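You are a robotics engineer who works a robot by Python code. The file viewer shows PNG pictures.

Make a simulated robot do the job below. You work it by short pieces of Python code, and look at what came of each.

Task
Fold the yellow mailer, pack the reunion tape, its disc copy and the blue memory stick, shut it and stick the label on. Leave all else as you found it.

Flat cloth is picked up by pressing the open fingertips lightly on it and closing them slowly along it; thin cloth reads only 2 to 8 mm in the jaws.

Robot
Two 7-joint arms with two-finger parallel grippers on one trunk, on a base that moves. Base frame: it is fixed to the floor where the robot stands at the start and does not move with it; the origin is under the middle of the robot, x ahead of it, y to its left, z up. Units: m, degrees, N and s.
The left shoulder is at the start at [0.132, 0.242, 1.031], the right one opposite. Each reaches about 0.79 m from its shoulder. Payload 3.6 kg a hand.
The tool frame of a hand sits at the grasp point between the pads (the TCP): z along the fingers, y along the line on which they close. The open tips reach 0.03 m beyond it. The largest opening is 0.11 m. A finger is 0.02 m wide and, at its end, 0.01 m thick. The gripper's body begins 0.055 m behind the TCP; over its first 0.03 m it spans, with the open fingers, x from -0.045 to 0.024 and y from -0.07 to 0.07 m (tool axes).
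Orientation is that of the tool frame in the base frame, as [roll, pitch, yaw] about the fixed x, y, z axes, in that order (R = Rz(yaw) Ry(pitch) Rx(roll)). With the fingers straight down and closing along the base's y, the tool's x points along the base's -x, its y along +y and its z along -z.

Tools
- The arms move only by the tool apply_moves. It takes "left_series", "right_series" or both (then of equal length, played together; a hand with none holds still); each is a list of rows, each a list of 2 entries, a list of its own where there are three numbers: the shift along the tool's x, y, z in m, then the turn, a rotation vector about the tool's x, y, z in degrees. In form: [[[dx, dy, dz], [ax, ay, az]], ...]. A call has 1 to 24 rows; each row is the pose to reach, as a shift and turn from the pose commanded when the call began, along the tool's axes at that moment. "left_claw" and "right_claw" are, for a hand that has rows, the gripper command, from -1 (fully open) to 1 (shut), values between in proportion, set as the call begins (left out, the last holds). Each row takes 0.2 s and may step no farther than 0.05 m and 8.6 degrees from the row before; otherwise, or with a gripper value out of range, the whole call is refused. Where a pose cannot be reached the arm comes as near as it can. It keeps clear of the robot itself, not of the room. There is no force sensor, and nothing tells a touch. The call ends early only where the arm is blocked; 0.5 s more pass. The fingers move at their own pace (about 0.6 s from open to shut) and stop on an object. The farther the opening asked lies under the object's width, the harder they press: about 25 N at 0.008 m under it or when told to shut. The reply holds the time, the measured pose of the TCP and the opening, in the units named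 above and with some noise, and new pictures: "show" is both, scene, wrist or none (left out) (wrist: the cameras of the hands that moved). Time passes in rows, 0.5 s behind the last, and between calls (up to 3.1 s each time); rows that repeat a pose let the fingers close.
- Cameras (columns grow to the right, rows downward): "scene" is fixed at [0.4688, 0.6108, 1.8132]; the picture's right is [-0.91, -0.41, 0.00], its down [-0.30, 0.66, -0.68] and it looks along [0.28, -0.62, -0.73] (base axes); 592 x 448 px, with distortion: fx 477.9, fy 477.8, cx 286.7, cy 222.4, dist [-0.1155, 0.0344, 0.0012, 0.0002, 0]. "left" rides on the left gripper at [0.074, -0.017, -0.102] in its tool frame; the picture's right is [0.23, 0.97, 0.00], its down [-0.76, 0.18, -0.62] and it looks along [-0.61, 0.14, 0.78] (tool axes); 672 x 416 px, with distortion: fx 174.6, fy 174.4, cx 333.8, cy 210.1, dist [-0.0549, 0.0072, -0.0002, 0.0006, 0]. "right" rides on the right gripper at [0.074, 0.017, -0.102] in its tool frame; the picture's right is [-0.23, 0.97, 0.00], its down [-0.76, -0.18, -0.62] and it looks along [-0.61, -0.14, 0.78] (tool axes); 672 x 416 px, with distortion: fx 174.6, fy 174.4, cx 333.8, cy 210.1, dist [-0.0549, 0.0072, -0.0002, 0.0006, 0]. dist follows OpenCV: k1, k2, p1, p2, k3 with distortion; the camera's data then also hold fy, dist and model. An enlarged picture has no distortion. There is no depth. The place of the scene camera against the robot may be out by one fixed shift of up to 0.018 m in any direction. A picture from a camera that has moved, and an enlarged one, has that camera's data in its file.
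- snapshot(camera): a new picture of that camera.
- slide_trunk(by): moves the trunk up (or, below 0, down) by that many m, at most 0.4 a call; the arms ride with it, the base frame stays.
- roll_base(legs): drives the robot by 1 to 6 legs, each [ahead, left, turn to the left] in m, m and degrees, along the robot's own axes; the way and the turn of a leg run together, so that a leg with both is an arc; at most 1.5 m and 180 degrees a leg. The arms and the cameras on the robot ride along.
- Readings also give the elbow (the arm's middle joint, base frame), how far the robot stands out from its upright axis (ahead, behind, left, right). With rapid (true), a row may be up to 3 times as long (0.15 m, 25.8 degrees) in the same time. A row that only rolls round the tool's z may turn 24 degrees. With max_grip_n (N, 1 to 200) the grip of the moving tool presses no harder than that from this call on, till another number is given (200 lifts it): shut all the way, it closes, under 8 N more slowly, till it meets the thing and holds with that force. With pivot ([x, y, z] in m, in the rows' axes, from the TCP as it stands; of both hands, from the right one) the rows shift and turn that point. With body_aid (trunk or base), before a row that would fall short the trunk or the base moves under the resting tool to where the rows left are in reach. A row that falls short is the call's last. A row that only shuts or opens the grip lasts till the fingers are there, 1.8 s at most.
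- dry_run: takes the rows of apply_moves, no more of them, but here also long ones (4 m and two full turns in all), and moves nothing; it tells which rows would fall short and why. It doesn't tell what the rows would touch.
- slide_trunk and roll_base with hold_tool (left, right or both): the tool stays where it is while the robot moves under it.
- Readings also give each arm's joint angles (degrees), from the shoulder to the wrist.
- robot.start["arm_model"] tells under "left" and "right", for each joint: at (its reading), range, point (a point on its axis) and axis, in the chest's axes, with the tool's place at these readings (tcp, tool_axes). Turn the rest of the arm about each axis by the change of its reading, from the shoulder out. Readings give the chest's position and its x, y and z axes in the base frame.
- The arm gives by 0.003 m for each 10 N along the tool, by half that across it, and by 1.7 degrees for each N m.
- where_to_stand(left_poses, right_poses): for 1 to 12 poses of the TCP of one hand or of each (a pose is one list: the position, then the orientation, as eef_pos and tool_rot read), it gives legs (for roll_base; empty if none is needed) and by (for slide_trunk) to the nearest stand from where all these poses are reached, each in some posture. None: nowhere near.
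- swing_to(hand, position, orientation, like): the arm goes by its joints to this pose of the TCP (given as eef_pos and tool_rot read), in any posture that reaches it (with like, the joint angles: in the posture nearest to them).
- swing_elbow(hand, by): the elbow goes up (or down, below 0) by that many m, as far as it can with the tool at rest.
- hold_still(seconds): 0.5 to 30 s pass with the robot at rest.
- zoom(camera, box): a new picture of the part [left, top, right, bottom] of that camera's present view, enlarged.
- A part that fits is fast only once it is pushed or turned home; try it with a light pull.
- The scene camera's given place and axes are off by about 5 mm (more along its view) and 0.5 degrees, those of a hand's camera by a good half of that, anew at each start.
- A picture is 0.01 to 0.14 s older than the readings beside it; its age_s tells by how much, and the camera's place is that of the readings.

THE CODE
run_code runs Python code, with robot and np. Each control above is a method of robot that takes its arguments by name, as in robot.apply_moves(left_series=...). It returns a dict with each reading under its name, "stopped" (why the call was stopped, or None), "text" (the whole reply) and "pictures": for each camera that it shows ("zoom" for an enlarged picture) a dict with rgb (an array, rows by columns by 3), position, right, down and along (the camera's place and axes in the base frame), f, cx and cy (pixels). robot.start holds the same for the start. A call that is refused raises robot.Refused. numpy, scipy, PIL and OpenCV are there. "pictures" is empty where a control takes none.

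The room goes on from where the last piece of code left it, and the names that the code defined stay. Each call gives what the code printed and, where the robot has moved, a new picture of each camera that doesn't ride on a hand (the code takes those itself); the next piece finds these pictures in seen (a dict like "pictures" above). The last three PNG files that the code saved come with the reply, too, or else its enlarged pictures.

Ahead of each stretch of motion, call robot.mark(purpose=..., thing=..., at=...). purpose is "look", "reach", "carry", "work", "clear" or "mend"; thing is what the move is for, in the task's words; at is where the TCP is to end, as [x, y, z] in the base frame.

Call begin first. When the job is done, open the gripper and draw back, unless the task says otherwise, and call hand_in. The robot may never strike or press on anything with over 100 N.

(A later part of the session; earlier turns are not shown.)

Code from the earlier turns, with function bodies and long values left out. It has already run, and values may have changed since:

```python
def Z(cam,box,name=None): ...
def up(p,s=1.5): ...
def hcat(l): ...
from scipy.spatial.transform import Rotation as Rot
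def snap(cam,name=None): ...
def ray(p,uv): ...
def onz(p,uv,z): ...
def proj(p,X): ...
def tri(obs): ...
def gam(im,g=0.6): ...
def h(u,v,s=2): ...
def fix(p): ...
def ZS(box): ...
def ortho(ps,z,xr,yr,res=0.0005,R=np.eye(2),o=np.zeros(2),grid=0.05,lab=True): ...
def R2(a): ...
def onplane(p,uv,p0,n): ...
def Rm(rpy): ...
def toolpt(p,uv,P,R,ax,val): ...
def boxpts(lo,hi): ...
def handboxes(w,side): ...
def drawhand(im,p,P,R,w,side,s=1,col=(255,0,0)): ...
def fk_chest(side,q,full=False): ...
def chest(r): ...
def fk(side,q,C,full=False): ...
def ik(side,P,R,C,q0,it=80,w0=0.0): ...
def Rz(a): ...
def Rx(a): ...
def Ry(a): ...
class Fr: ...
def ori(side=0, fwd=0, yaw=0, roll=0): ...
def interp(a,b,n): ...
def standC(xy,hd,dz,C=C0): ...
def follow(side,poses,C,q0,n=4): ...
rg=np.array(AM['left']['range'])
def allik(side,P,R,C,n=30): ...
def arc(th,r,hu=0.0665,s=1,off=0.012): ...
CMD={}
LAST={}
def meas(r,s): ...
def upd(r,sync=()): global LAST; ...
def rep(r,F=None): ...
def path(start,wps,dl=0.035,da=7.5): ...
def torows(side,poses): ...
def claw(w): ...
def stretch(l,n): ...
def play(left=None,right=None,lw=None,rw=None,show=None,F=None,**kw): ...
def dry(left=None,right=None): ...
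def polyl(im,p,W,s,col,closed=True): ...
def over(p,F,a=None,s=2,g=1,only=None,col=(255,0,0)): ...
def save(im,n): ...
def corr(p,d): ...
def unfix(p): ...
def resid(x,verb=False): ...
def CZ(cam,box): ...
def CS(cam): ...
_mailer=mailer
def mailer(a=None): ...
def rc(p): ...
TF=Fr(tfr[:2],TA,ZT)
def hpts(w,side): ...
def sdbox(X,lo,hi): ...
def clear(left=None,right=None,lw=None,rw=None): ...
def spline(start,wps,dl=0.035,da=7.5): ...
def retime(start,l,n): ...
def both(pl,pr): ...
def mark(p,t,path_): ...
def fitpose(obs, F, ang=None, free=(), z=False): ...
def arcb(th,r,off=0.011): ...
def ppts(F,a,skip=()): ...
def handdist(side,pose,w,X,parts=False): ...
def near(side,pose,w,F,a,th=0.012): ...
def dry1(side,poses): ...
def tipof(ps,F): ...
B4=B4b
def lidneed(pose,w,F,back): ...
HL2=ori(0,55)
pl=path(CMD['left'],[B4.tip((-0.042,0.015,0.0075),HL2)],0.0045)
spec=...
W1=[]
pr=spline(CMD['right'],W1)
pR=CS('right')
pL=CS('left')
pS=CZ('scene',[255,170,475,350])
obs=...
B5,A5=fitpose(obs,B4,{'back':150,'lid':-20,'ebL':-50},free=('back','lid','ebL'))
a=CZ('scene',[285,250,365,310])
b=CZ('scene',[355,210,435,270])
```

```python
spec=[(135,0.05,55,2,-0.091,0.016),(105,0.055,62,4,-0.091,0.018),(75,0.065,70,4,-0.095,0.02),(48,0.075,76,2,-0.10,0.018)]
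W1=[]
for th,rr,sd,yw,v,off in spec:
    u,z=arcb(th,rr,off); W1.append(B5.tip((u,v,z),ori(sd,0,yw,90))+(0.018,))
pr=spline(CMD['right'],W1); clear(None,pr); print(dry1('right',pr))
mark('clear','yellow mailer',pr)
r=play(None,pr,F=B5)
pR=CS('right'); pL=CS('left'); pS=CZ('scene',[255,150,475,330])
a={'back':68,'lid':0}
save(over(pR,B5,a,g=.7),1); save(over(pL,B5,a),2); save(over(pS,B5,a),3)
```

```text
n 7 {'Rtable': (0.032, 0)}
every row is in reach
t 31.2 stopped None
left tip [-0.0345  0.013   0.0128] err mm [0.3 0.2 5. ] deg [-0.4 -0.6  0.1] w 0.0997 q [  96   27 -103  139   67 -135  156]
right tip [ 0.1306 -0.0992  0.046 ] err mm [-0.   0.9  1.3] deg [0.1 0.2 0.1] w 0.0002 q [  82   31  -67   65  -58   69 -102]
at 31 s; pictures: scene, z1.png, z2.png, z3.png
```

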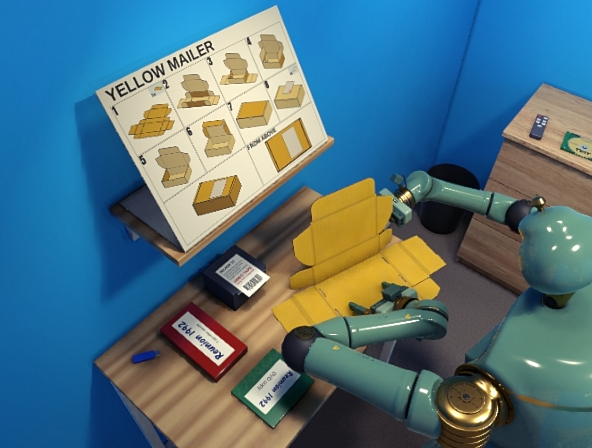

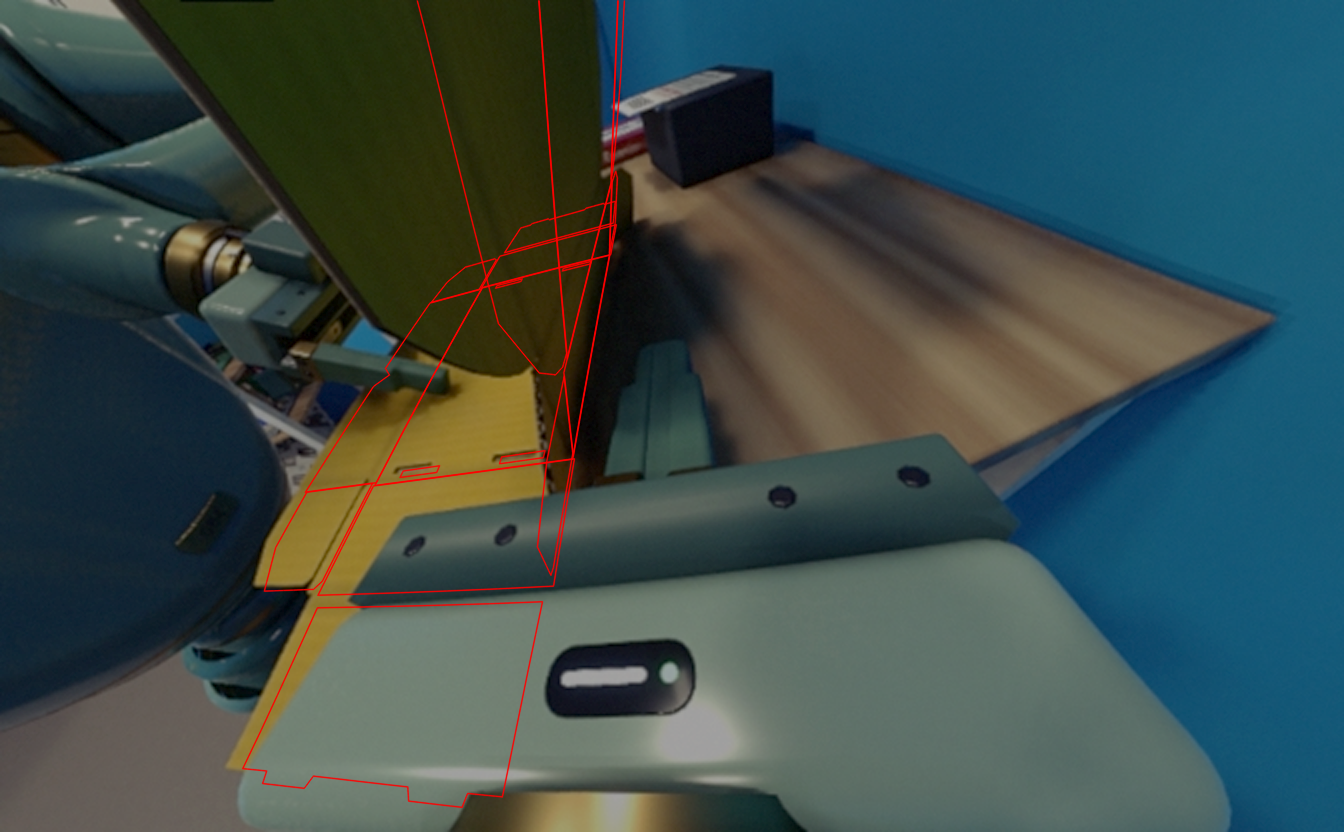

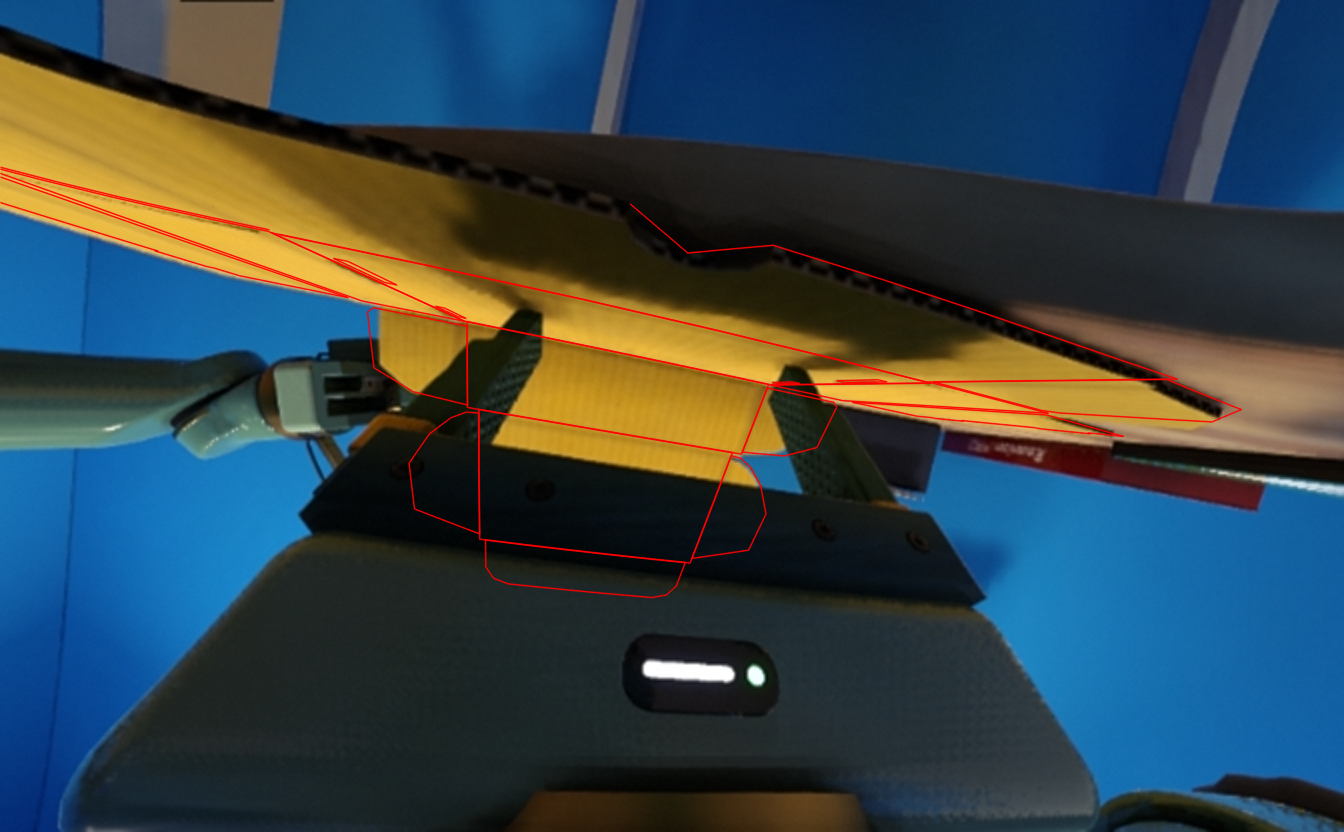

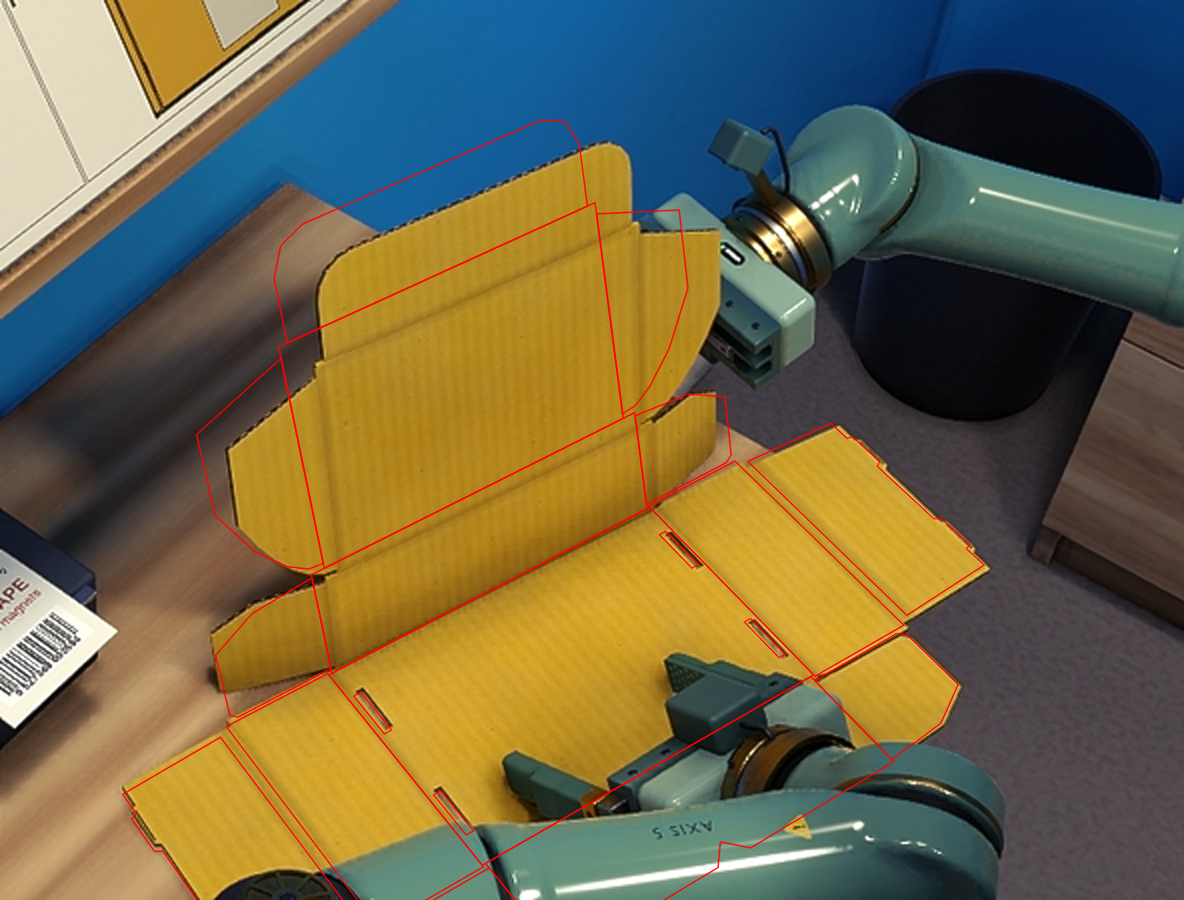

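```python
_m0=_mailer
obs=[(pS,h(990,567),'iRn'),(pS,h(838,426),'iRf'),(pS,h(960,688),'eRt'),(pS,h(124,791),'iLf'),(pS,h(684,550),'sRf'),(pS,h(769,638),'sRn'),(pS,h(374,710),'sLf'),(pS,h(453,812),'sLn'),
(pS,h(315,363),('lid',2)),(pS,h(638,222),('lid',1)),(pS,h(228,450),('dL',5)),(pS,h(719,231),('dR',5)),(pS,h(211,636),('ebL',3)),(pS,h(715,393),('ebR',3)),(pS,h(326,577),('back',2)),(pS,h(652,421),('back',1)),(pS,h(220,692),('ebL',2))]
B5,A5=fitpose(obs,B5,{'back':79,'ebL':-15,'ebR':-15},free=('back','lid','ebL','ebR','dR','dL'))
save(over(pS,B5,A5),1)
print([B5.b(TF.w(q)) for q in ([0,0,0],[0.463,0,0],[0,0.3,0])])
```

```text
shift [-0.001  -0.0015  0.    ] yaw -33.68 {'back': np.float64(76.3), 'lid': np.float64(0.1), 'ebL': np.float64(-16.3), 'ebR': np.float64(-15.7), 'dR': np.float64(2.8), 'dL': np.float64(0.5)} res [-0.1  1.1 -0.1 -0.3  0.7  0.3  0.  -1.1 -0.2  0.1 -0.2  0.8  0.3  0.1  0.5 -0.7 -0.3  1.4 -0.4 -0.6 -0.7  0.7  1.  -1.5  0.1  0.4  0.6 -1.4 -0.9  1.4 -0.3
 -0.7 -0.1 -0.4]
[array([-0.0333, -0.2281,  0.    ]), array([ 0.4053, -0.0798,  0.    ]), array([-0.1294,  0.0561,  0.    ])]
at 31 s; pictures: z1.png
```

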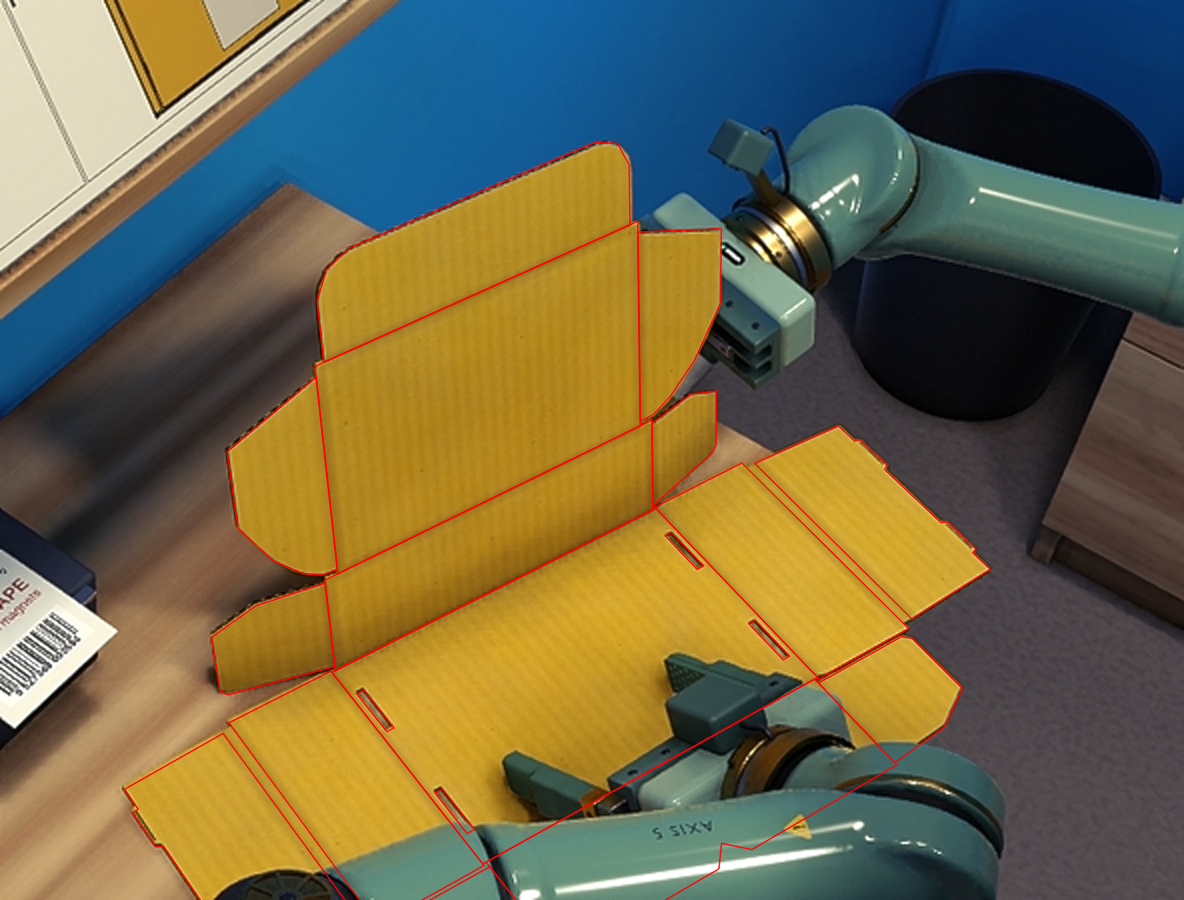

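```python
def eartip(which,k,wall,phi,L=0.045,rr=0.022,off=0.012):
    # which: +1 back, -1 front ; k: -1 right, +1 left
    t=np.radians(wall); f=np.radians(phi)
    d=np.array([which*np.cos(t),0,np.sin(t)]); n=np.array([-which*np.sin(t),0,np.cos(t)]); vv=np.array([0,k,0.])
    e=vv*np.cos(f)+n*np.sin(f); tn=-vv*np.sin(f)+n*np.cos(f)
    return np.array([0.0676 if which>0 else -0.0686,k*0.1078,0.002])+d*rr+e*L-tn*off
spec=[(-16,80,64,0,0.024,0.04),(15,82,62,-4,0.015,0.04),(50,82,60,-8,0.012,0.044),(85,79,58,-12,0.008,0.045),(120,74,56,-18,0.008,0.045),(155,70,54,-25,0.008,0.045)]
W1=[]
for phi,wl,sd,yw,off,L in spec:
    p=eartip(1,-1,wl,phi,L,0.020,off); W1.append(B5.tip(p,ori(sd,0,yw,90))+(0.014,))
    a={'back':wl,'ebR':phi}
    print(phi,p,near('right',W1[-1],0,B5,a,0.008))
pr=spline(CMD['right'],W1); clear(None,pr); print(dry1('right',pr))
for ps in pr[:5]: print(tipof(ps,B5),near('right',ps,0,B5,A5,0.008))
```

```text
-16 [ 0.1047 -0.1396  0.0158] ['f-ebR -3']
15 [ 0.0745 -0.1503  0.0212] ['f-ebR 0']
50 [ 0.0446 -0.1453  0.0254] ['f-ebR 1']
85 [ 0.0281 -0.1197  0.0301] ['f-ebR 0']
120 [ 0.0318 -0.0922  0.0331] ['f-ebR 2']
155 [ 0.0498 -0.0704  0.0298] ['f-ebR 0']
n 16 {'Rtable': (0.0069, 3)}
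every row is in reach
[ 0.1287 -0.1097  0.0334] []
[ 0.1226 -0.1208  0.0247] []
[ 0.1151 -0.1303  0.0188] ['f-ebR 5']
[ 0.1065 -0.1382  0.016 ] ['f-ebR -3']
[ 0.096  -0.1444  0.0165] ['f-ebR -3']
at 31 s; pictures: scene
```

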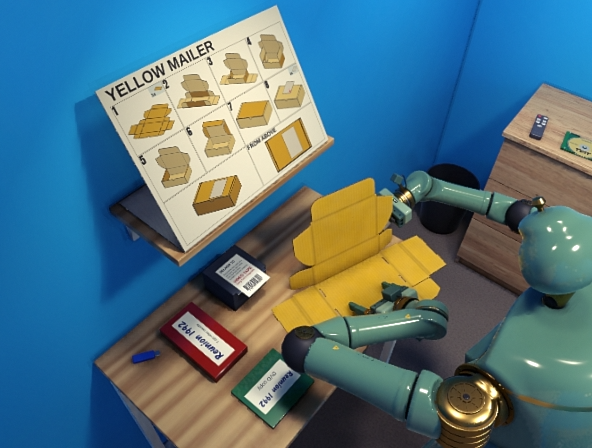

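```python
spec=[(-14,78,66,0,0.024,0.036,0.028),(15,82,63,-4,0.015,0.04,0.024),(50,82,60,-8,0.012,0.044,0.021),(85,79,58,-12,0.008,0.045,0.019),(120,74,56,-18,0.008,0.045,0.018),(158,70,54,-25,0.008,0.045,0.018)]
W1=[B5.tip(eartip(1,-1,wl,phi,L,rr,off),ori(sd,0,yw,90))+(0.016,) for phi,wl,sd,yw,off,L,rr in spec]
pr=spline(CMD['right'],W1); clear(None,pr)
mark('work','yellow mailer',pr)
r=play(None,pr,F=B5)
pR=CS('right'); pL=CS('left'); pS=CZ('scene',[320,210,440,300])
a={'back':70,'ebR':155,'ebL':-16}
save(over(pR,B5,a,g=.7),1); save(over(pL,B5,a),2); save(over(pS,B5,a),3)
```

```text
n 14 {'Rtable': (0.0136, 3)}
t 34.3 stopped None
left tip [-0.0338  0.014   0.0128] err mm [0.2 0.2 5. ] deg [-0.4 -0.6  0.1] w 0.0997 q [  96   27 -103  139   67 -135  157]
right tip [ 0.0481 -0.0674  0.0289] err mm [-1.3  2.8  1.7] deg [0.2 0.1 0.3] w 0.0002 q [  95   42  -88  114 -129   41   10]
at 34 s; pictures: scene, z1.png, z2.png, z3.png
```

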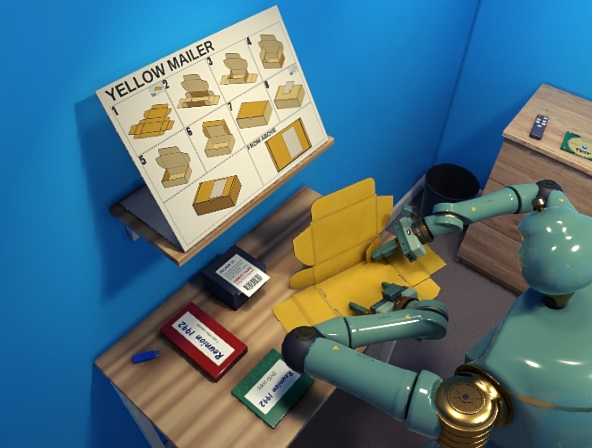

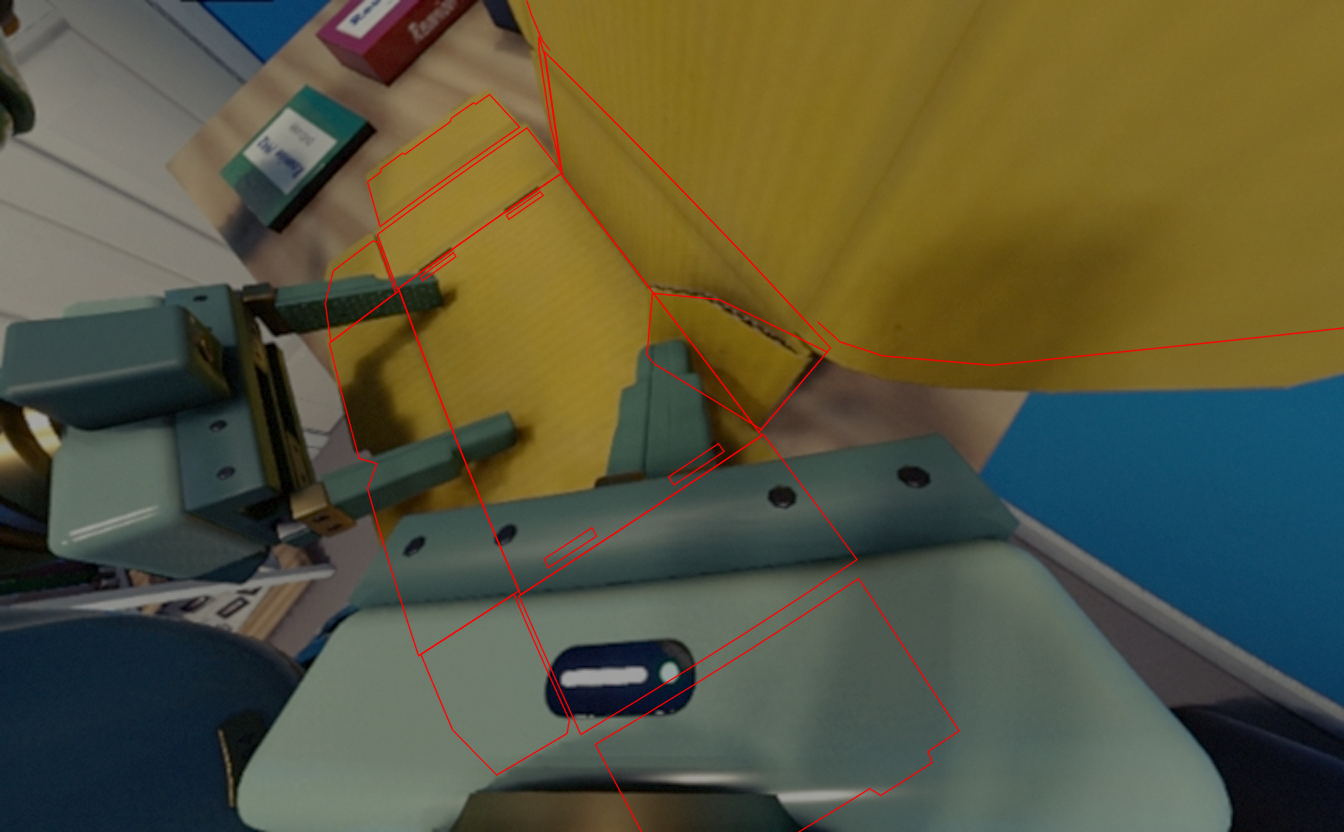

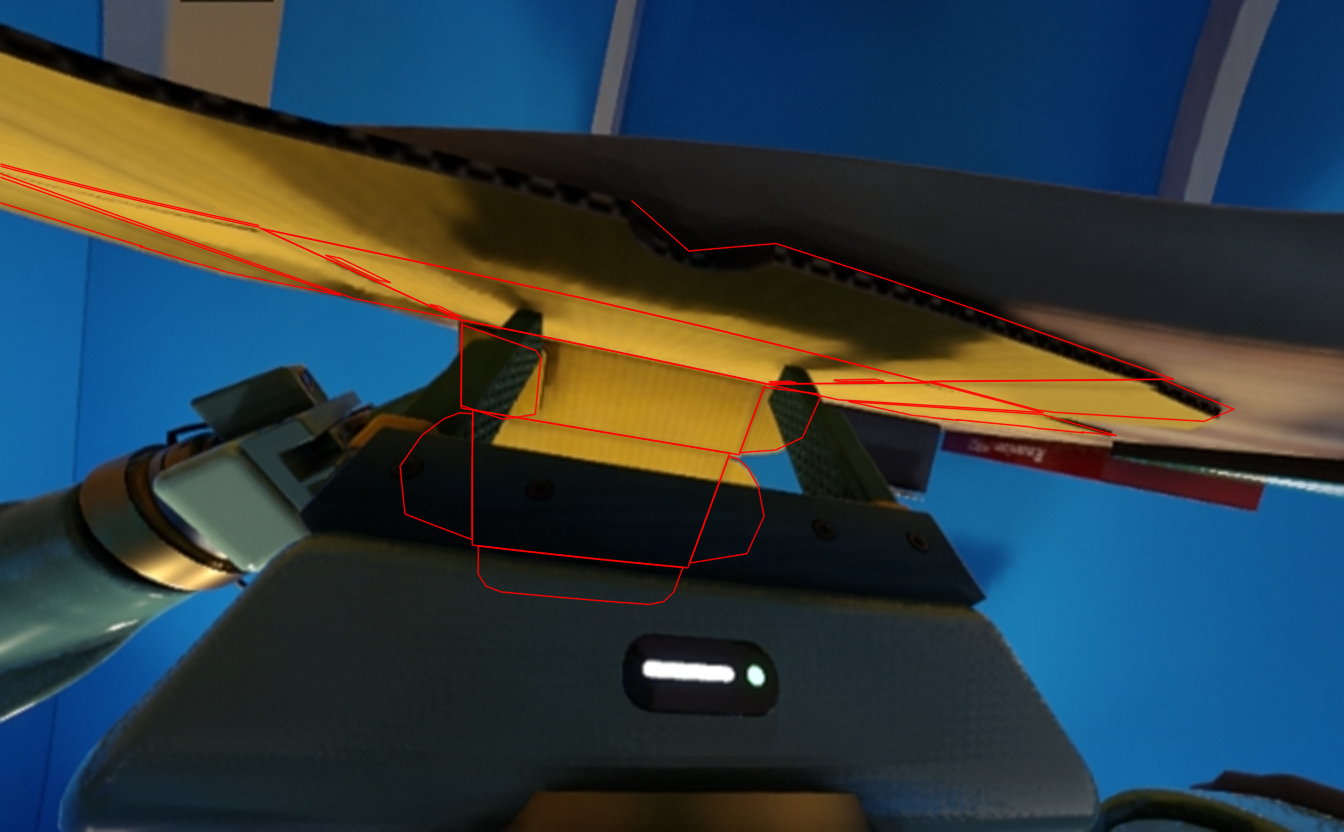

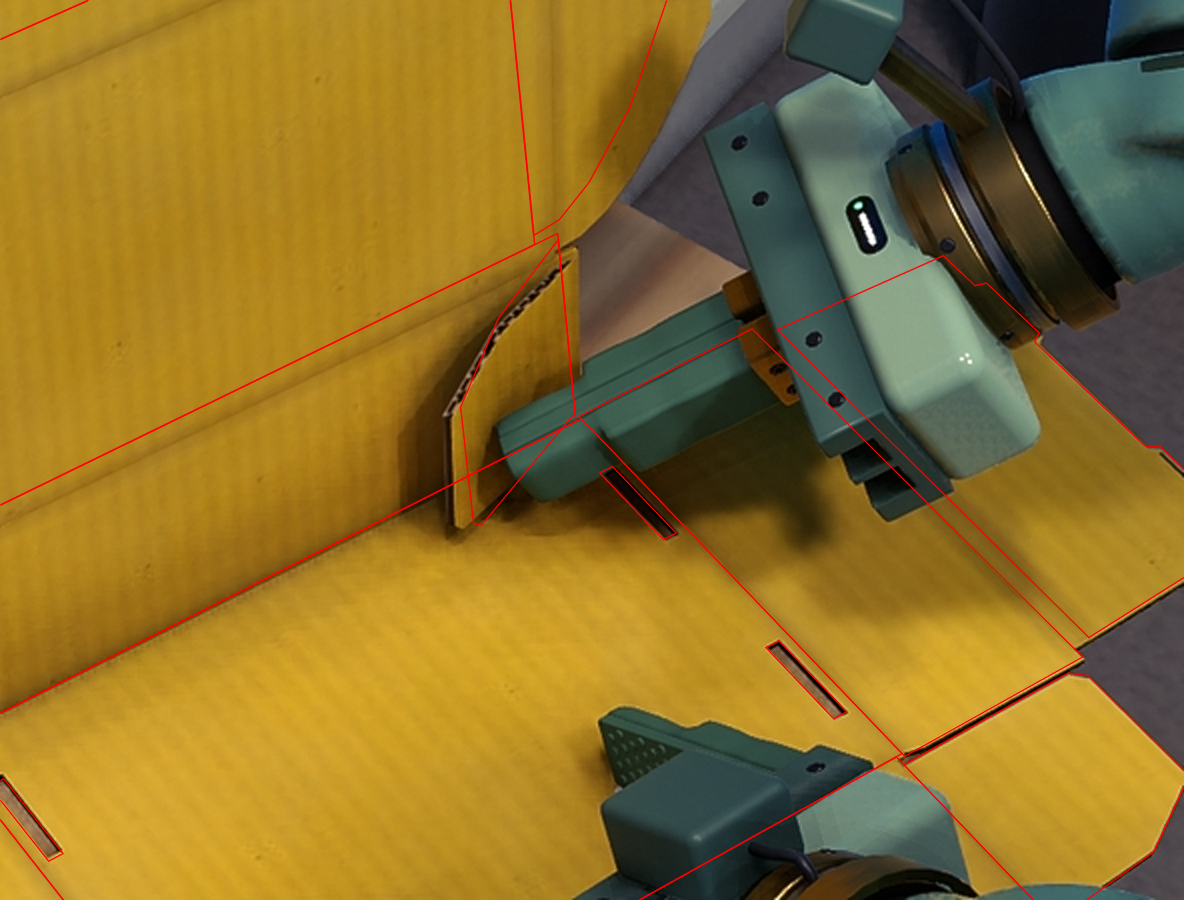

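```python
def arcf(th,r,off=0.011):
    t=np.radians(th); return -0.0686-r*np.cos(t)-off*np.sin(t), 0.002+r*np.sin(t)-off*np.cos(t)
def simq(side,poses,q=None):
    q=np.array(LAST[side+'_joint angles'] if q is None else q); C=chest(LAST); o=[]
    for P,R in poses: q,e=ik(side,P,R,C,q,40); o.append((q.round(0).astype(int).tolist(),round(e,3)))
    return o
A5.update(ebR=80)
Wa=[B5.tip((0.026,-0.095,0.032),ori(54,0,-27,90))+(0.02,),B5.tip((0.008,-0.135,0.04),ori(53,0,-30,90))+(0.025,)]
pa=spline(CMD['right'],Wa)
Wb=[B5.tip((-0.07,-0.15,0.045),ori(52,0,-40,90)),B5.tip((-0.155,-0.10,0.02),ori(58,0,-50,90)),B5.tip((-0.15,-0.058,-0.022),ori(66,0,-55,90))+(0.025,),B5.tip((-0.117,-0.032,-0.026),ori(68,0,-55,90))+(0.018,)]
pr=spline(CMD['right'],Wa+Wb)
HV=ori(0,0)
pl=spline(CMD['left'],[B5.tip((-0.03,0.017,0.022),ori(0,51)),B5.tip((0.005,0.045,0.025),ori(0,20)),B5.tip((0.02,0.055,0.009),HV),B5.tip((0.02,0.055,-0.002),HV)+(0.006,)],0.02)
pl=[CMD['left']]*3+pl
clear(pl,pr,0.07); _=dry(pl,pr)
for ps,q in zip(pr,simq('right',pr)): print(tipof(ps,B5),q,near('right',ps,0,B5,A5,0.008))
print(near('left',pl[-1],0.07,B5,A5,0.03))
```

```text
n 14 {'Ltable': (-0.002, 13), 'Rtable': (0.0101, 13)}
right hand would fall short: row 6, 7, 8, 9, 10, 11, 12, 13, 14 (row 6: joint 4 at its end (1 is at the shoulder); short by 0.029 m and 4.0 degrees; the last pose is in reach with the trunk moved by 0.05 m; with body_aid the robot looks for a place from which the rows are in reach)
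[ 0.037  -0.0817  0.0294] ([94, 46, -88, 119, -133, 42, 14], np.float64(0.0)) ['f-ebR -8']
[ 0.0242 -0.0977  0.0325] ([94, 49, -87, 123, -136, 44, 16], np.float64(0.0)) ['f-ebR -4']
[ 0.0166 -0.1219  0.0374] ([94, 54, -87, 127, -135, 44, 16], np.float64(0.0)) ['f-ebR -2']
[-0.0006 -0.1398  0.0411] ([94, 58, -87, 133, -140, 47, 21], np.float64(0.0)) []
[-0.0353 -0.1489  0.0438] ([92, 60, -86, 142, -152, 56, 31], np.float64(0.0)) []
[-0.0694 -0.1501  0.045 ] ([134, 50, -132, 143, -163, 40, 71], np.float64(0.032)) []
[-0.1003 -0.1396  0.0414] ([129, 45, -126, 143, -163, 46, 72], np.float64(0.059)) []
[-0.1325 -0.1206  0.0324] ([118, 34, -113, 143, -163, 69, 68], np.float64(0.082)) []
[-0.1538 -0.1017  0.0213] ([160, -22, -131, 143, -163, 78, 145], np.float64(0.08)) []
[-0.1589 -0.0844  0.0046] ([147, -22, -125, 143, -163, 93, 125], np.float64(0.07)) []
[-0.1553 -0.0663 -0.0155] ([146, -22, -124, 143, -163, 93, 126], np.float64(0.071)) []
[-0.1463 -0.0545 -0.023 ] ([143, -22, -123, 143, -163, 100, 122], np.float64(0.077)) []
[-0.1333 -0.0437 -0.0252] ([146, -22, -124, 143, -163, 96, 125], np.float64(0.08)) []
[-0.117 -0.032 -0.026] ([141, -22, -126, 135, -163, 96, 120], np.float64(0.077)) ['f-front 5']
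['f-floor -4', 'body-lid 21', 'wrist-lid 27', 'body-dL 29', 'f-oL 10']
at 34 s; pictures: scene
```

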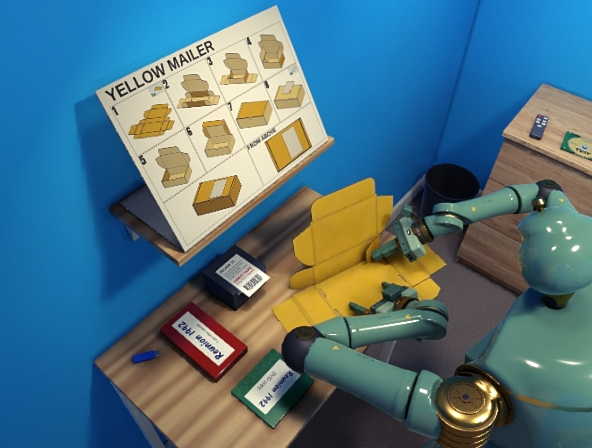

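```python
def ik2(side,P,R,C,q0,it=25):
    q=np.array(q0,float); mid=rg.mean(1); hw=(rg[:,1]-rg[:,0])/2
    for k in range(it):
        p,r_,pts,axs=fk(side,q,C,True)
        e=np.r_[P-p,0.2*Rot.from_matrix(R@r_.T).as_rotvec()]
        J=np.vstack([np.cross(axs,p-pts).T,0.2*axs.T]); Jp=J.T@np.linalg.inv(J@J.T+2e-5*np.eye(6))
        z=(q-mid)/hw; g=-np.sign(z)*np.abs(z)**5*4
        dq=np.degrees(Jp@e)+((np.eye(7)-Jp@J)@g if k<it-6 else 0); dq*=min(1,12/max(1e-9,np.abs(dq).max()))
        q=np.clip(q+dq,rg[:,0]+.5,rg[:,1]-.5)
    if np.linalg.norm(e)>1e-3: return ik(side,P,R,C,q,20)
    return q,np.linalg.norm(e)
def follow2(side,poses,C,q0,n=3):
    q=np.array(q0);cur=fk(side,q,C);out=[]
    for ps in poses:
        for P,R in interp(cur,ps,n): q,e=ik2(side,P,R,C,q,14)
        cur=ps;out.append((q.copy(),e))
    return out
seqR=[((0.008,-0.135,0.04),ori(53,0,-30,90)),((-0.15,-0.10,0.02),ori(58,0,-45,90)),((-0.117,-0.032,-0.026),ori(68,0,-50,90)),((-0.08,-0.025,0.05),ori(55,0,-45,90)),((-0.025,-0.03,0.04),ori(45,0,-40,90)),
((-0.10,-0.15,0.03),ori(55,0,-30,60)),((-0.03,-0.12,0.03),ori(45,0,-10,30)),((-0.04,-0.08,0.03),ori(35,0,10,30)),((0,-0.2,0.08),ori(50)),((0,-0.24,-0.04),ori(60)),((0,-0.11,0.07),ori(45)),((0,-0.09,0.04),ori(0)),((0,-0.105,0.03),ori(-7))]
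seqL=[((0.02,0.055,0),ori(0,0)),((0.0,0.15,0.08),ori(-30,0)),((0.11,0.14,0.025),ori(-50,0,10)),((0.05,0.07,0.025),ori(-50,0,25)),((-0.10,0.15,0.03),ori(-50,0,20)),((-0.04,0.08,0.03),ori(-35,0,-10)),((0,0.24,0.03),ori(-55)),((0,0.11,0.07),ori(-45)),((0,0.09,0.04),ori(0))]
Cn=chest(LAST)
for back,lf,dz in ((0,0,0.1),(0,0,0.16),(0.06,0,0),(0.06,0,0.06),(0.06,0,0.12),(0.1,0,0),(0.1,0,0.06),(0.06,0.05,0),(0.06,0.05,0.06),(0.1,0.05,0.0),(0.14,0,0)):
    C=(Cn[0]+Rz(-29)@[-back,lf,dz],Cn[1]); s=''
    for side,seq in (('right',seqR),('left',seqL)):
        o=follow2(side,[B5.tip(*x) for x in seq],C,LAST[side+'_joint angles'])
        s+=' | '+' '.join('X' if e>1e-3 else '%d'%min(np.min(q-rg[:,0]),np.min(rg[:,1]-q)) for q,e in o)
    print(back,lf,dz,s)
```

```text
0 0 0.1  | 15 X X X X 3 25 36 13 X 32 38 35 | 50 34 28 45 22 41 12 33 42
0 0 0.16  | 11 X 5 X X 6 32 41 7 X 30 36 32 | 48 40 29 52 30 47 16 39 46
0.06 0 0  | 27 X X X 20 3 30 42 9 X 26 29 28 | 40 21 26 50 27 27 7 23 35
0.06 0 0.06  | 30 X X X 9 4 35 46 6 X 24 32 30 | 44 28 27 53 30 35 12 30 44
0.06 0 0.12  | 29 X X X 0 10 40 51 3 X 21 32 29 | 43 34 X X X X X X X
0.1 0 0  | 37 X X X 27 11 37 45 4 X 18 20 18 | 39 22 X X X X X X X
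0.1 0 0.06  | 40 X X X 16 7 1 X 0 9 1 X X | 38 28 X X X X X X X
0.06 0.05 0  | 27 X X X 20 4 32 44 1 X 19 27 27 | 37 25 31 53 23 31 12 28 36
0.06 0.05 0.06  | 30 X X X 10 9 35 44 X X 16 30 31 | 36 32 34 56 27 38 16 34 44
0.1 0.05 0.0  | 37 X X X 27 12 42 41 X X 12 19 18 | 31 25 X 51 32 31 15 30 38
0.14 0 0  | 47 X X 1 35 20 43 37 X X 10 8 5 | 29 24 X 45 39 30 X 22 24
at 34 s; pictures: none, as the robot has not moved
```

```python
for back,dz in ((0,0),(0,0.06),(0.05,0),(0.05,0.06)):
  C=(Cn[0]+Rz(-29)@[-back,0,dz],Cn[1])
  for yaw,sd in ((-20,60),(-30,60),(-25,45),(-35,68)):
    seq=[((0.008,-0.135,0.04),ori(53,0,-22,90)),((-0.15,-0.12,0.03),ori(sd-5,0,yaw+5,90)),((-0.145,-0.1,-0.025),ori(sd,0,yaw,90)),((-0.11,-0.065,-0.028),ori(sd,0,yaw,90)),((-0.08,-0.06,0.05),ori(sd-5,0,yaw,90)),((-0.025,-0.06,0.04),ori(sd-5,0,yaw,90))]
    o=follow2('right',[B5.tip(*x) for x in seq],C,LAST['right_joint angles'])
    print(back,dz,yaw,sd,' '.join('X' if e>1e-3 else '%d'%min(np.min(q-rg[:,0]),np.min(rg[:,1]-q)) for q,e in o),o[1][0].round(0),o[3][0].round(0))
```

```text
0 0 -20 60 18 X X 2 4 15 [  92.   61.  -96.  143. -127.   34.    6.] [  44.   43.  -59.  139. -162.   57.   -1.]
0 0 -30 60 18 X X X X 6 [ 118.   53. -126.  143. -163.   25.   57.] [  24.   36.  -42.  140. -163.   61.  -13.]
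0 0 -25 45 18 X X X 7 18 [ 106.   48.  -95.  143. -129.   62.   17.] [  86.   40.  -93.  139. -163.   68.   29.]
0 0 -35 68 18 X X X X X [  56.   62.  -74.  143. -163.   29.   27.] [  -3.    9.  -23.  140. -163.   62.  -47.]
0 0.06 -20 60 21 X 0 5 6 17 [  68.   61.  -85.  143. -151.   38.   10.] [  28.   38.  -51.  131. -158.   51.  -17.]
0 0.06 -30 60 21 X X X X 0 [  52.   57.  -73.  143. -163.   45.   14.] [   0.   10.  -23.  132. -163.   69.  -53.]
0 0.06 -25 45 21 X X X 9 20 [  87.   49.  -94.  143. -149.   63.   16.] [  58.   41.  -74.  132. -163.   68.    6.]
0 0.06 -35 68 21 X 4 0 X X [  11.   46.  -39.  143. -163.   42.   -8.] [  -7.    5.  -23.  132. -164.   57.  -54.]
0.05 0 -20 60 29 0 5 11 14 26 [  87.   60.  -87.  143. -137.   42.   11.] [  59.   44.  -68.  130. -153.   47.    4.]
0.05 0 -30 60 29 X X X 6 15 [  87.   58.  -88.  143. -148.   46.   24.] [  29.   29.  -38.  133. -163.   70.  -19.]
0.05 0 -25 45 29 0 3 8 17 29 [ 102.   50.  -92.  143. -137.   64.   18.] [  85.   40.  -89.  131. -156.   63.   22.]
0.05 0 -35 68 29 X X X X 0 [  66.   59.  -75.  143. -163.   41.   28.] [   7.    6.  -21.  133. -163.   69.  -48.]
0.05 0.06 -20 60 33 6 6 12 17 29 [  74.   59.  -85.  138. -145.   38.    8.] [  46.   41.  -63.  122. -151.   42.   -7.]
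0.05 0.06 -30 60 33 1 X X X 10 [  54.   55.  -68.  143. -163.   54.   13.] [  19.   22.  -35.  125. -163.   61.  -30.]
0.05 0.06 -25 45 33 4 X 1 16 27 [  89.   50.  -93.  140. -148.   62.   16.] [  64.   38.  -76.  125. -162.   64.    8.]
0.05 0.06 -35 68 33 1 3 1 X X [  15.   38.  -33.  143. -163.   59.  -16.] [   6.   10.  -26.  125. -163.   55.  -43.]
at 34 s; pictures: none, as the robot has not moved
```

```python
def frontspec(F,v=-0.075):
    W=[]
    for th,rr,sd,yw,off in [(8,0.046,88,-14,0.012),(35,0.047,86,-14,0.013),(65,0.047,78,-14,0.013),(95,0.047,68,-12,0.012),(120,0.047,62,-10,0.012),(143,0.047,58,-8,0.012)]:
        u,z=arcf(th,rr,off); W.append((F.tip((u,v,z),ori(sd,0,yw,90))+(0.011,),th))
    return W
for back,lf in ((0.06,0.03),(0.08,0.02),(0.06,0.0)):
    C=(Cn[0]+Rz(-29)@[-back,lf,0],Cn[1])
    start=B5.tip((-0.055,-0.125,0.055),ori(55,0,-20,90))
    W=[B5.tip((-0.135,-0.115,0.04),ori(70,0,-12,90)),B5.tip((-0.158,-0.095,0.0),ori(84,0,-12,90)),B5.tip((-0.145,-0.082,-0.016),ori(88,0,-14,90))+(0.02,),B5.tip((-0.114,-0.075,-0.016),ori(88,0,-14,90))+(0.02,)]+[w for w,_ in frontspec(B5)]
    ps=[start]+spline(start,W); o=follow2('right',ps,C,LAST['right_joint angles'],1)
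    print(back,lf)
    for p_,(q,e) in list(zip(ps,o))[::2]: print(tipof(p_,B5).round(3),q.round(0),round(e,3))
hold=B5.tip((0.02,0.025,0.0),HV)
for w,th in frontspec(B5): print(th,near('right',w,0,B5,dict(A5,front=th),0.008),near('left',hold,0.1,B5,dict(A5,front=th),0.012)); clear([hold],[w],0.1)
```

```text
0.06 0.03
[-0.055 -0.125  0.055] [  99.   61.  -89.  126. -107.   37.  -10.] 0.0
[-0.127 -0.119  0.044] [ 85.  69. -88. 135. -96.  18. -24.] 0.0
[-0.157 -0.097  0.006] [ 41.  61. -58. 130. -58.  14. -81.] 0.0
[-0.138 -0.079 -0.016] [ 30.  50. -48. 121. -55.  20. -94.] 0.0
[-0.115 -0.075 -0.009] [ 35.  48. -49. 118. -57.  21. -91.] 0.0
[-0.115 -0.075  0.013] [ 41.  52. -54. 122. -59.  16. -82.] 0.0
[-0.109 -0.075  0.03 ] [ 60.  58. -71. 126. -65.   8. -63.] 0.0
[-0.095 -0.075  0.043] [  95.   58. -103.  126.  -67.   -1.  -44.] 0.0
[-0.077 -0.075  0.05 ] [ 112.   54. -115.  124.  -63.    4.  -40.] 0.0
[-0.057 -0.075  0.049] [ 112.   52. -111.  118.  -67.   15.  -40.] 0.0
[-0.038 -0.075  0.04 ] [ 109.   49. -105.  112.  -70.   26.  -44.] 0.0
0.08 0.02
[-0.055 -0.125  0.055] [  99.   57.  -89.  121. -106.   37.  -11.] 0.0
[-0.127 -0.119  0.044] [ 86.  65. -88. 131. -95.  19. -24.] 0.0
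[-0.157 -0.097  0.006] [ 46.  58. -61. 126. -61.  15. -77.] 0.0
[-0.138 -0.079 -0.016] [ 35.  47. -50. 118. -57.  20. -92.] 0.0
[-0.115 -0.075 -0.009] [ 39.  46. -51. 115. -58.  22. -89.] 0.0
[-0.115 -0.075  0.013] [ 45.  49. -56. 119. -61.  17. -79.] 0.0
[-0.109 -0.075  0.03 ] [ 63.  54. -71. 122. -67.   9. -61.] 0.0
[-0.095 -0.075  0.043] [ 92.  55. -98. 122. -73.   3. -39.] 0.0
[-0.077 -0.075  0.05 ] [ 104.   52. -105.  119.  -74.   10.  -33.] 0.0
[-0.057 -0.075  0.049] [ 104.   50. -100.  113.  -75.   22.  -37.] 0.0
[-0.038 -0.075  0.04 ] [102.  46. -96. 107. -75.  32. -44.] 0.0
0.06 0.0
[-0.055 -0.125  0.055] [  98.   56.  -88.  126. -116.   38.   -1.] 0.0
[-0.127 -0.119  0.044] [  84.   63.  -86.  135. -117.   20.   -4.] 0.0
[-0.157 -0.097  0.006] [  65.   59.  -87.  130. -120.   -4.   -6.] 0.0
[-0.138 -0.079 -0.016] [  63.   53.  -89.  121. -116.  -15.   -8.] 0.0
[-0.115 -0.075 -0.009] [  70.   51.  -94.  118. -114.  -17.   -5.] 0.0
[-0.115 -0.075  0.013] [  71.   53.  -90.  122. -108.  -11.  -11.] 0.0
[-0.109 -0.075  0.03 ] [  60.   52.  -70.  125. -107.    9.  -22.] 0.0
[-0.095 -0.075  0.043] [  61.   50.  -64.  126. -115.   25.  -17.] 0.0
[-0.077 -0.075  0.05 ] [  70.   48.  -66.  123. -112.   35.  -20.] 0.0
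[-0.057 -0.075  0.049] [  78.   46.  -69.  118. -107.   42.  -26.] 0.0
[-0.038 -0.075  0.04 ] [  82.   44.  -71.  111. -102.   47.  -34.] 0.0
8 ['f-front -0', 'f-efR -0', 'body-efR -8'] ['f-floor -2']
n 1 {'Ltable': (0.0, 0), 'Rtable': (0.0208, 0)}
35 ['f-front 0', 'f-efR -1', 'body-efR -6'] ['f-floor -2']
n 1 {'Ltable': (0.0, 0), 'Rtable': (0.0215, 0)}
65 ['f-front -1', 'f-efR -1', 'body-efR -4'] ['f-floor -2']
n 1 {'Ltable': (0.0, 0), 'Rtable': (0.0301, 0)}
95 ['f-front 2', 'f-efR 3', 'body-efR 8'] ['f-floor -2']
n 1 {'Ltable': (0.0, 0), 'Rtable': (0.0406, 0)}
120 ['f-front 1', 'f-efR 5'] ['f-floor -2']
n 1 {'Ltable': (0.0, 0), 'Rtable': (0.0399, 0)}
143 ['f-front 1'] ['f-floor -2']
n 1 {'hands': (0.0478, 0), 'Ltable': (0.0, 0), 'Rtable': (0.0314, 0)}
at 34 s; pictures: none, as the robot has not moved
```

```python
def frontspec(F):
    W=[]
    for th,rr,sd,yw,off,v in [(6,0.054,88,-5,0.012,-0.096),(35,0.052,85,-8,0.014,-0.095),(65,0.049,76,-13,0.013,-0.091),(95,0.047,66,-13,0.012,-0.088),(120,0.047,60,-10,0.012,-0.086),(143,0.047,56,-8,0.012,-0.086)]:
        u,z=arcf(th,rr,off); W.append((F.tip((u,v,z),ori(sd,0,yw,90))+(0.011,),th))
    return W
for w,th in frontspec(B5): print(th,near('right',w,0,B5,dict(A5,front=th),0.008))
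print(near('right',B5.tip((-0.123,-0.096,-0.016),ori(88,0,-5,90)),0,B5,A5,0.01))
pr=spline(CMD['right'],[B5.tip((0.026,-0.095,0.032),ori(54,0,-24,90))+(0.018,),B5.tip((0.008,-0.13,0.04),ori(54,0,-22,90))+(0.022,),B5.tip((-0.01,-0.15,0.055),ori(55,0,-18,90))+(0.022,)])
pl=[CMD['left']]*4+spline(CMD['left'],[B5.tip((-0.03,0.016,0.022),ori(0,51)),B5.tip((0.002,0.022,0.025),ori(0,22)),B5.tip((0.02,0.025,0.014),HV)],0.02)
clear(pl,pr); _=dry(pl,pr)
mark('clear','yellow mailer',pr)
r=play(pl,pr,F=B5)
pS=CZ('scene',[290,200,450,320]); pR=CS('right')
save(over(pS,B5,A5),1); save(over(pR,B5,A5,g=.7),2)
```

```text
6 ['f-front 1', 'f-efR -1', 'body-efR -4']
35 ['f-front 0', 'f-efR -2', 'body-efR 2']
65 ['f-front 0', 'f-efR -2', 'body-efR 6']
95 ['f-front 2', 'f-efR 2']
120 ['f-front 1', 'f-efR 4']
143 ['f-front 1']
['f-front 7', 'f-efR 5', 'body-efR 3', 'body-iR 10']
n 12 {'Ltable': (-0.0007, 0), 'Rtable': (0.0207, 0)}
every row is in reach
t 37.8 stopped None
left tip [0.0205 0.0251 0.0154] err mm [ 0.4 -0.   1.4] deg [-0.2 -0.1 -0.1] w 0.0997 q [ 107   24  -88   94  125 -112  101]
right tip [-0.0114 -0.1498  0.0549] err mm [-1.1  1.  -0.2] deg [ 0.1 -0.  -0.1] w 0.0002 q [  99   62  -90  129 -107   36  -10]
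at 38 s; pictures: scene, z1.png, z2.png
```

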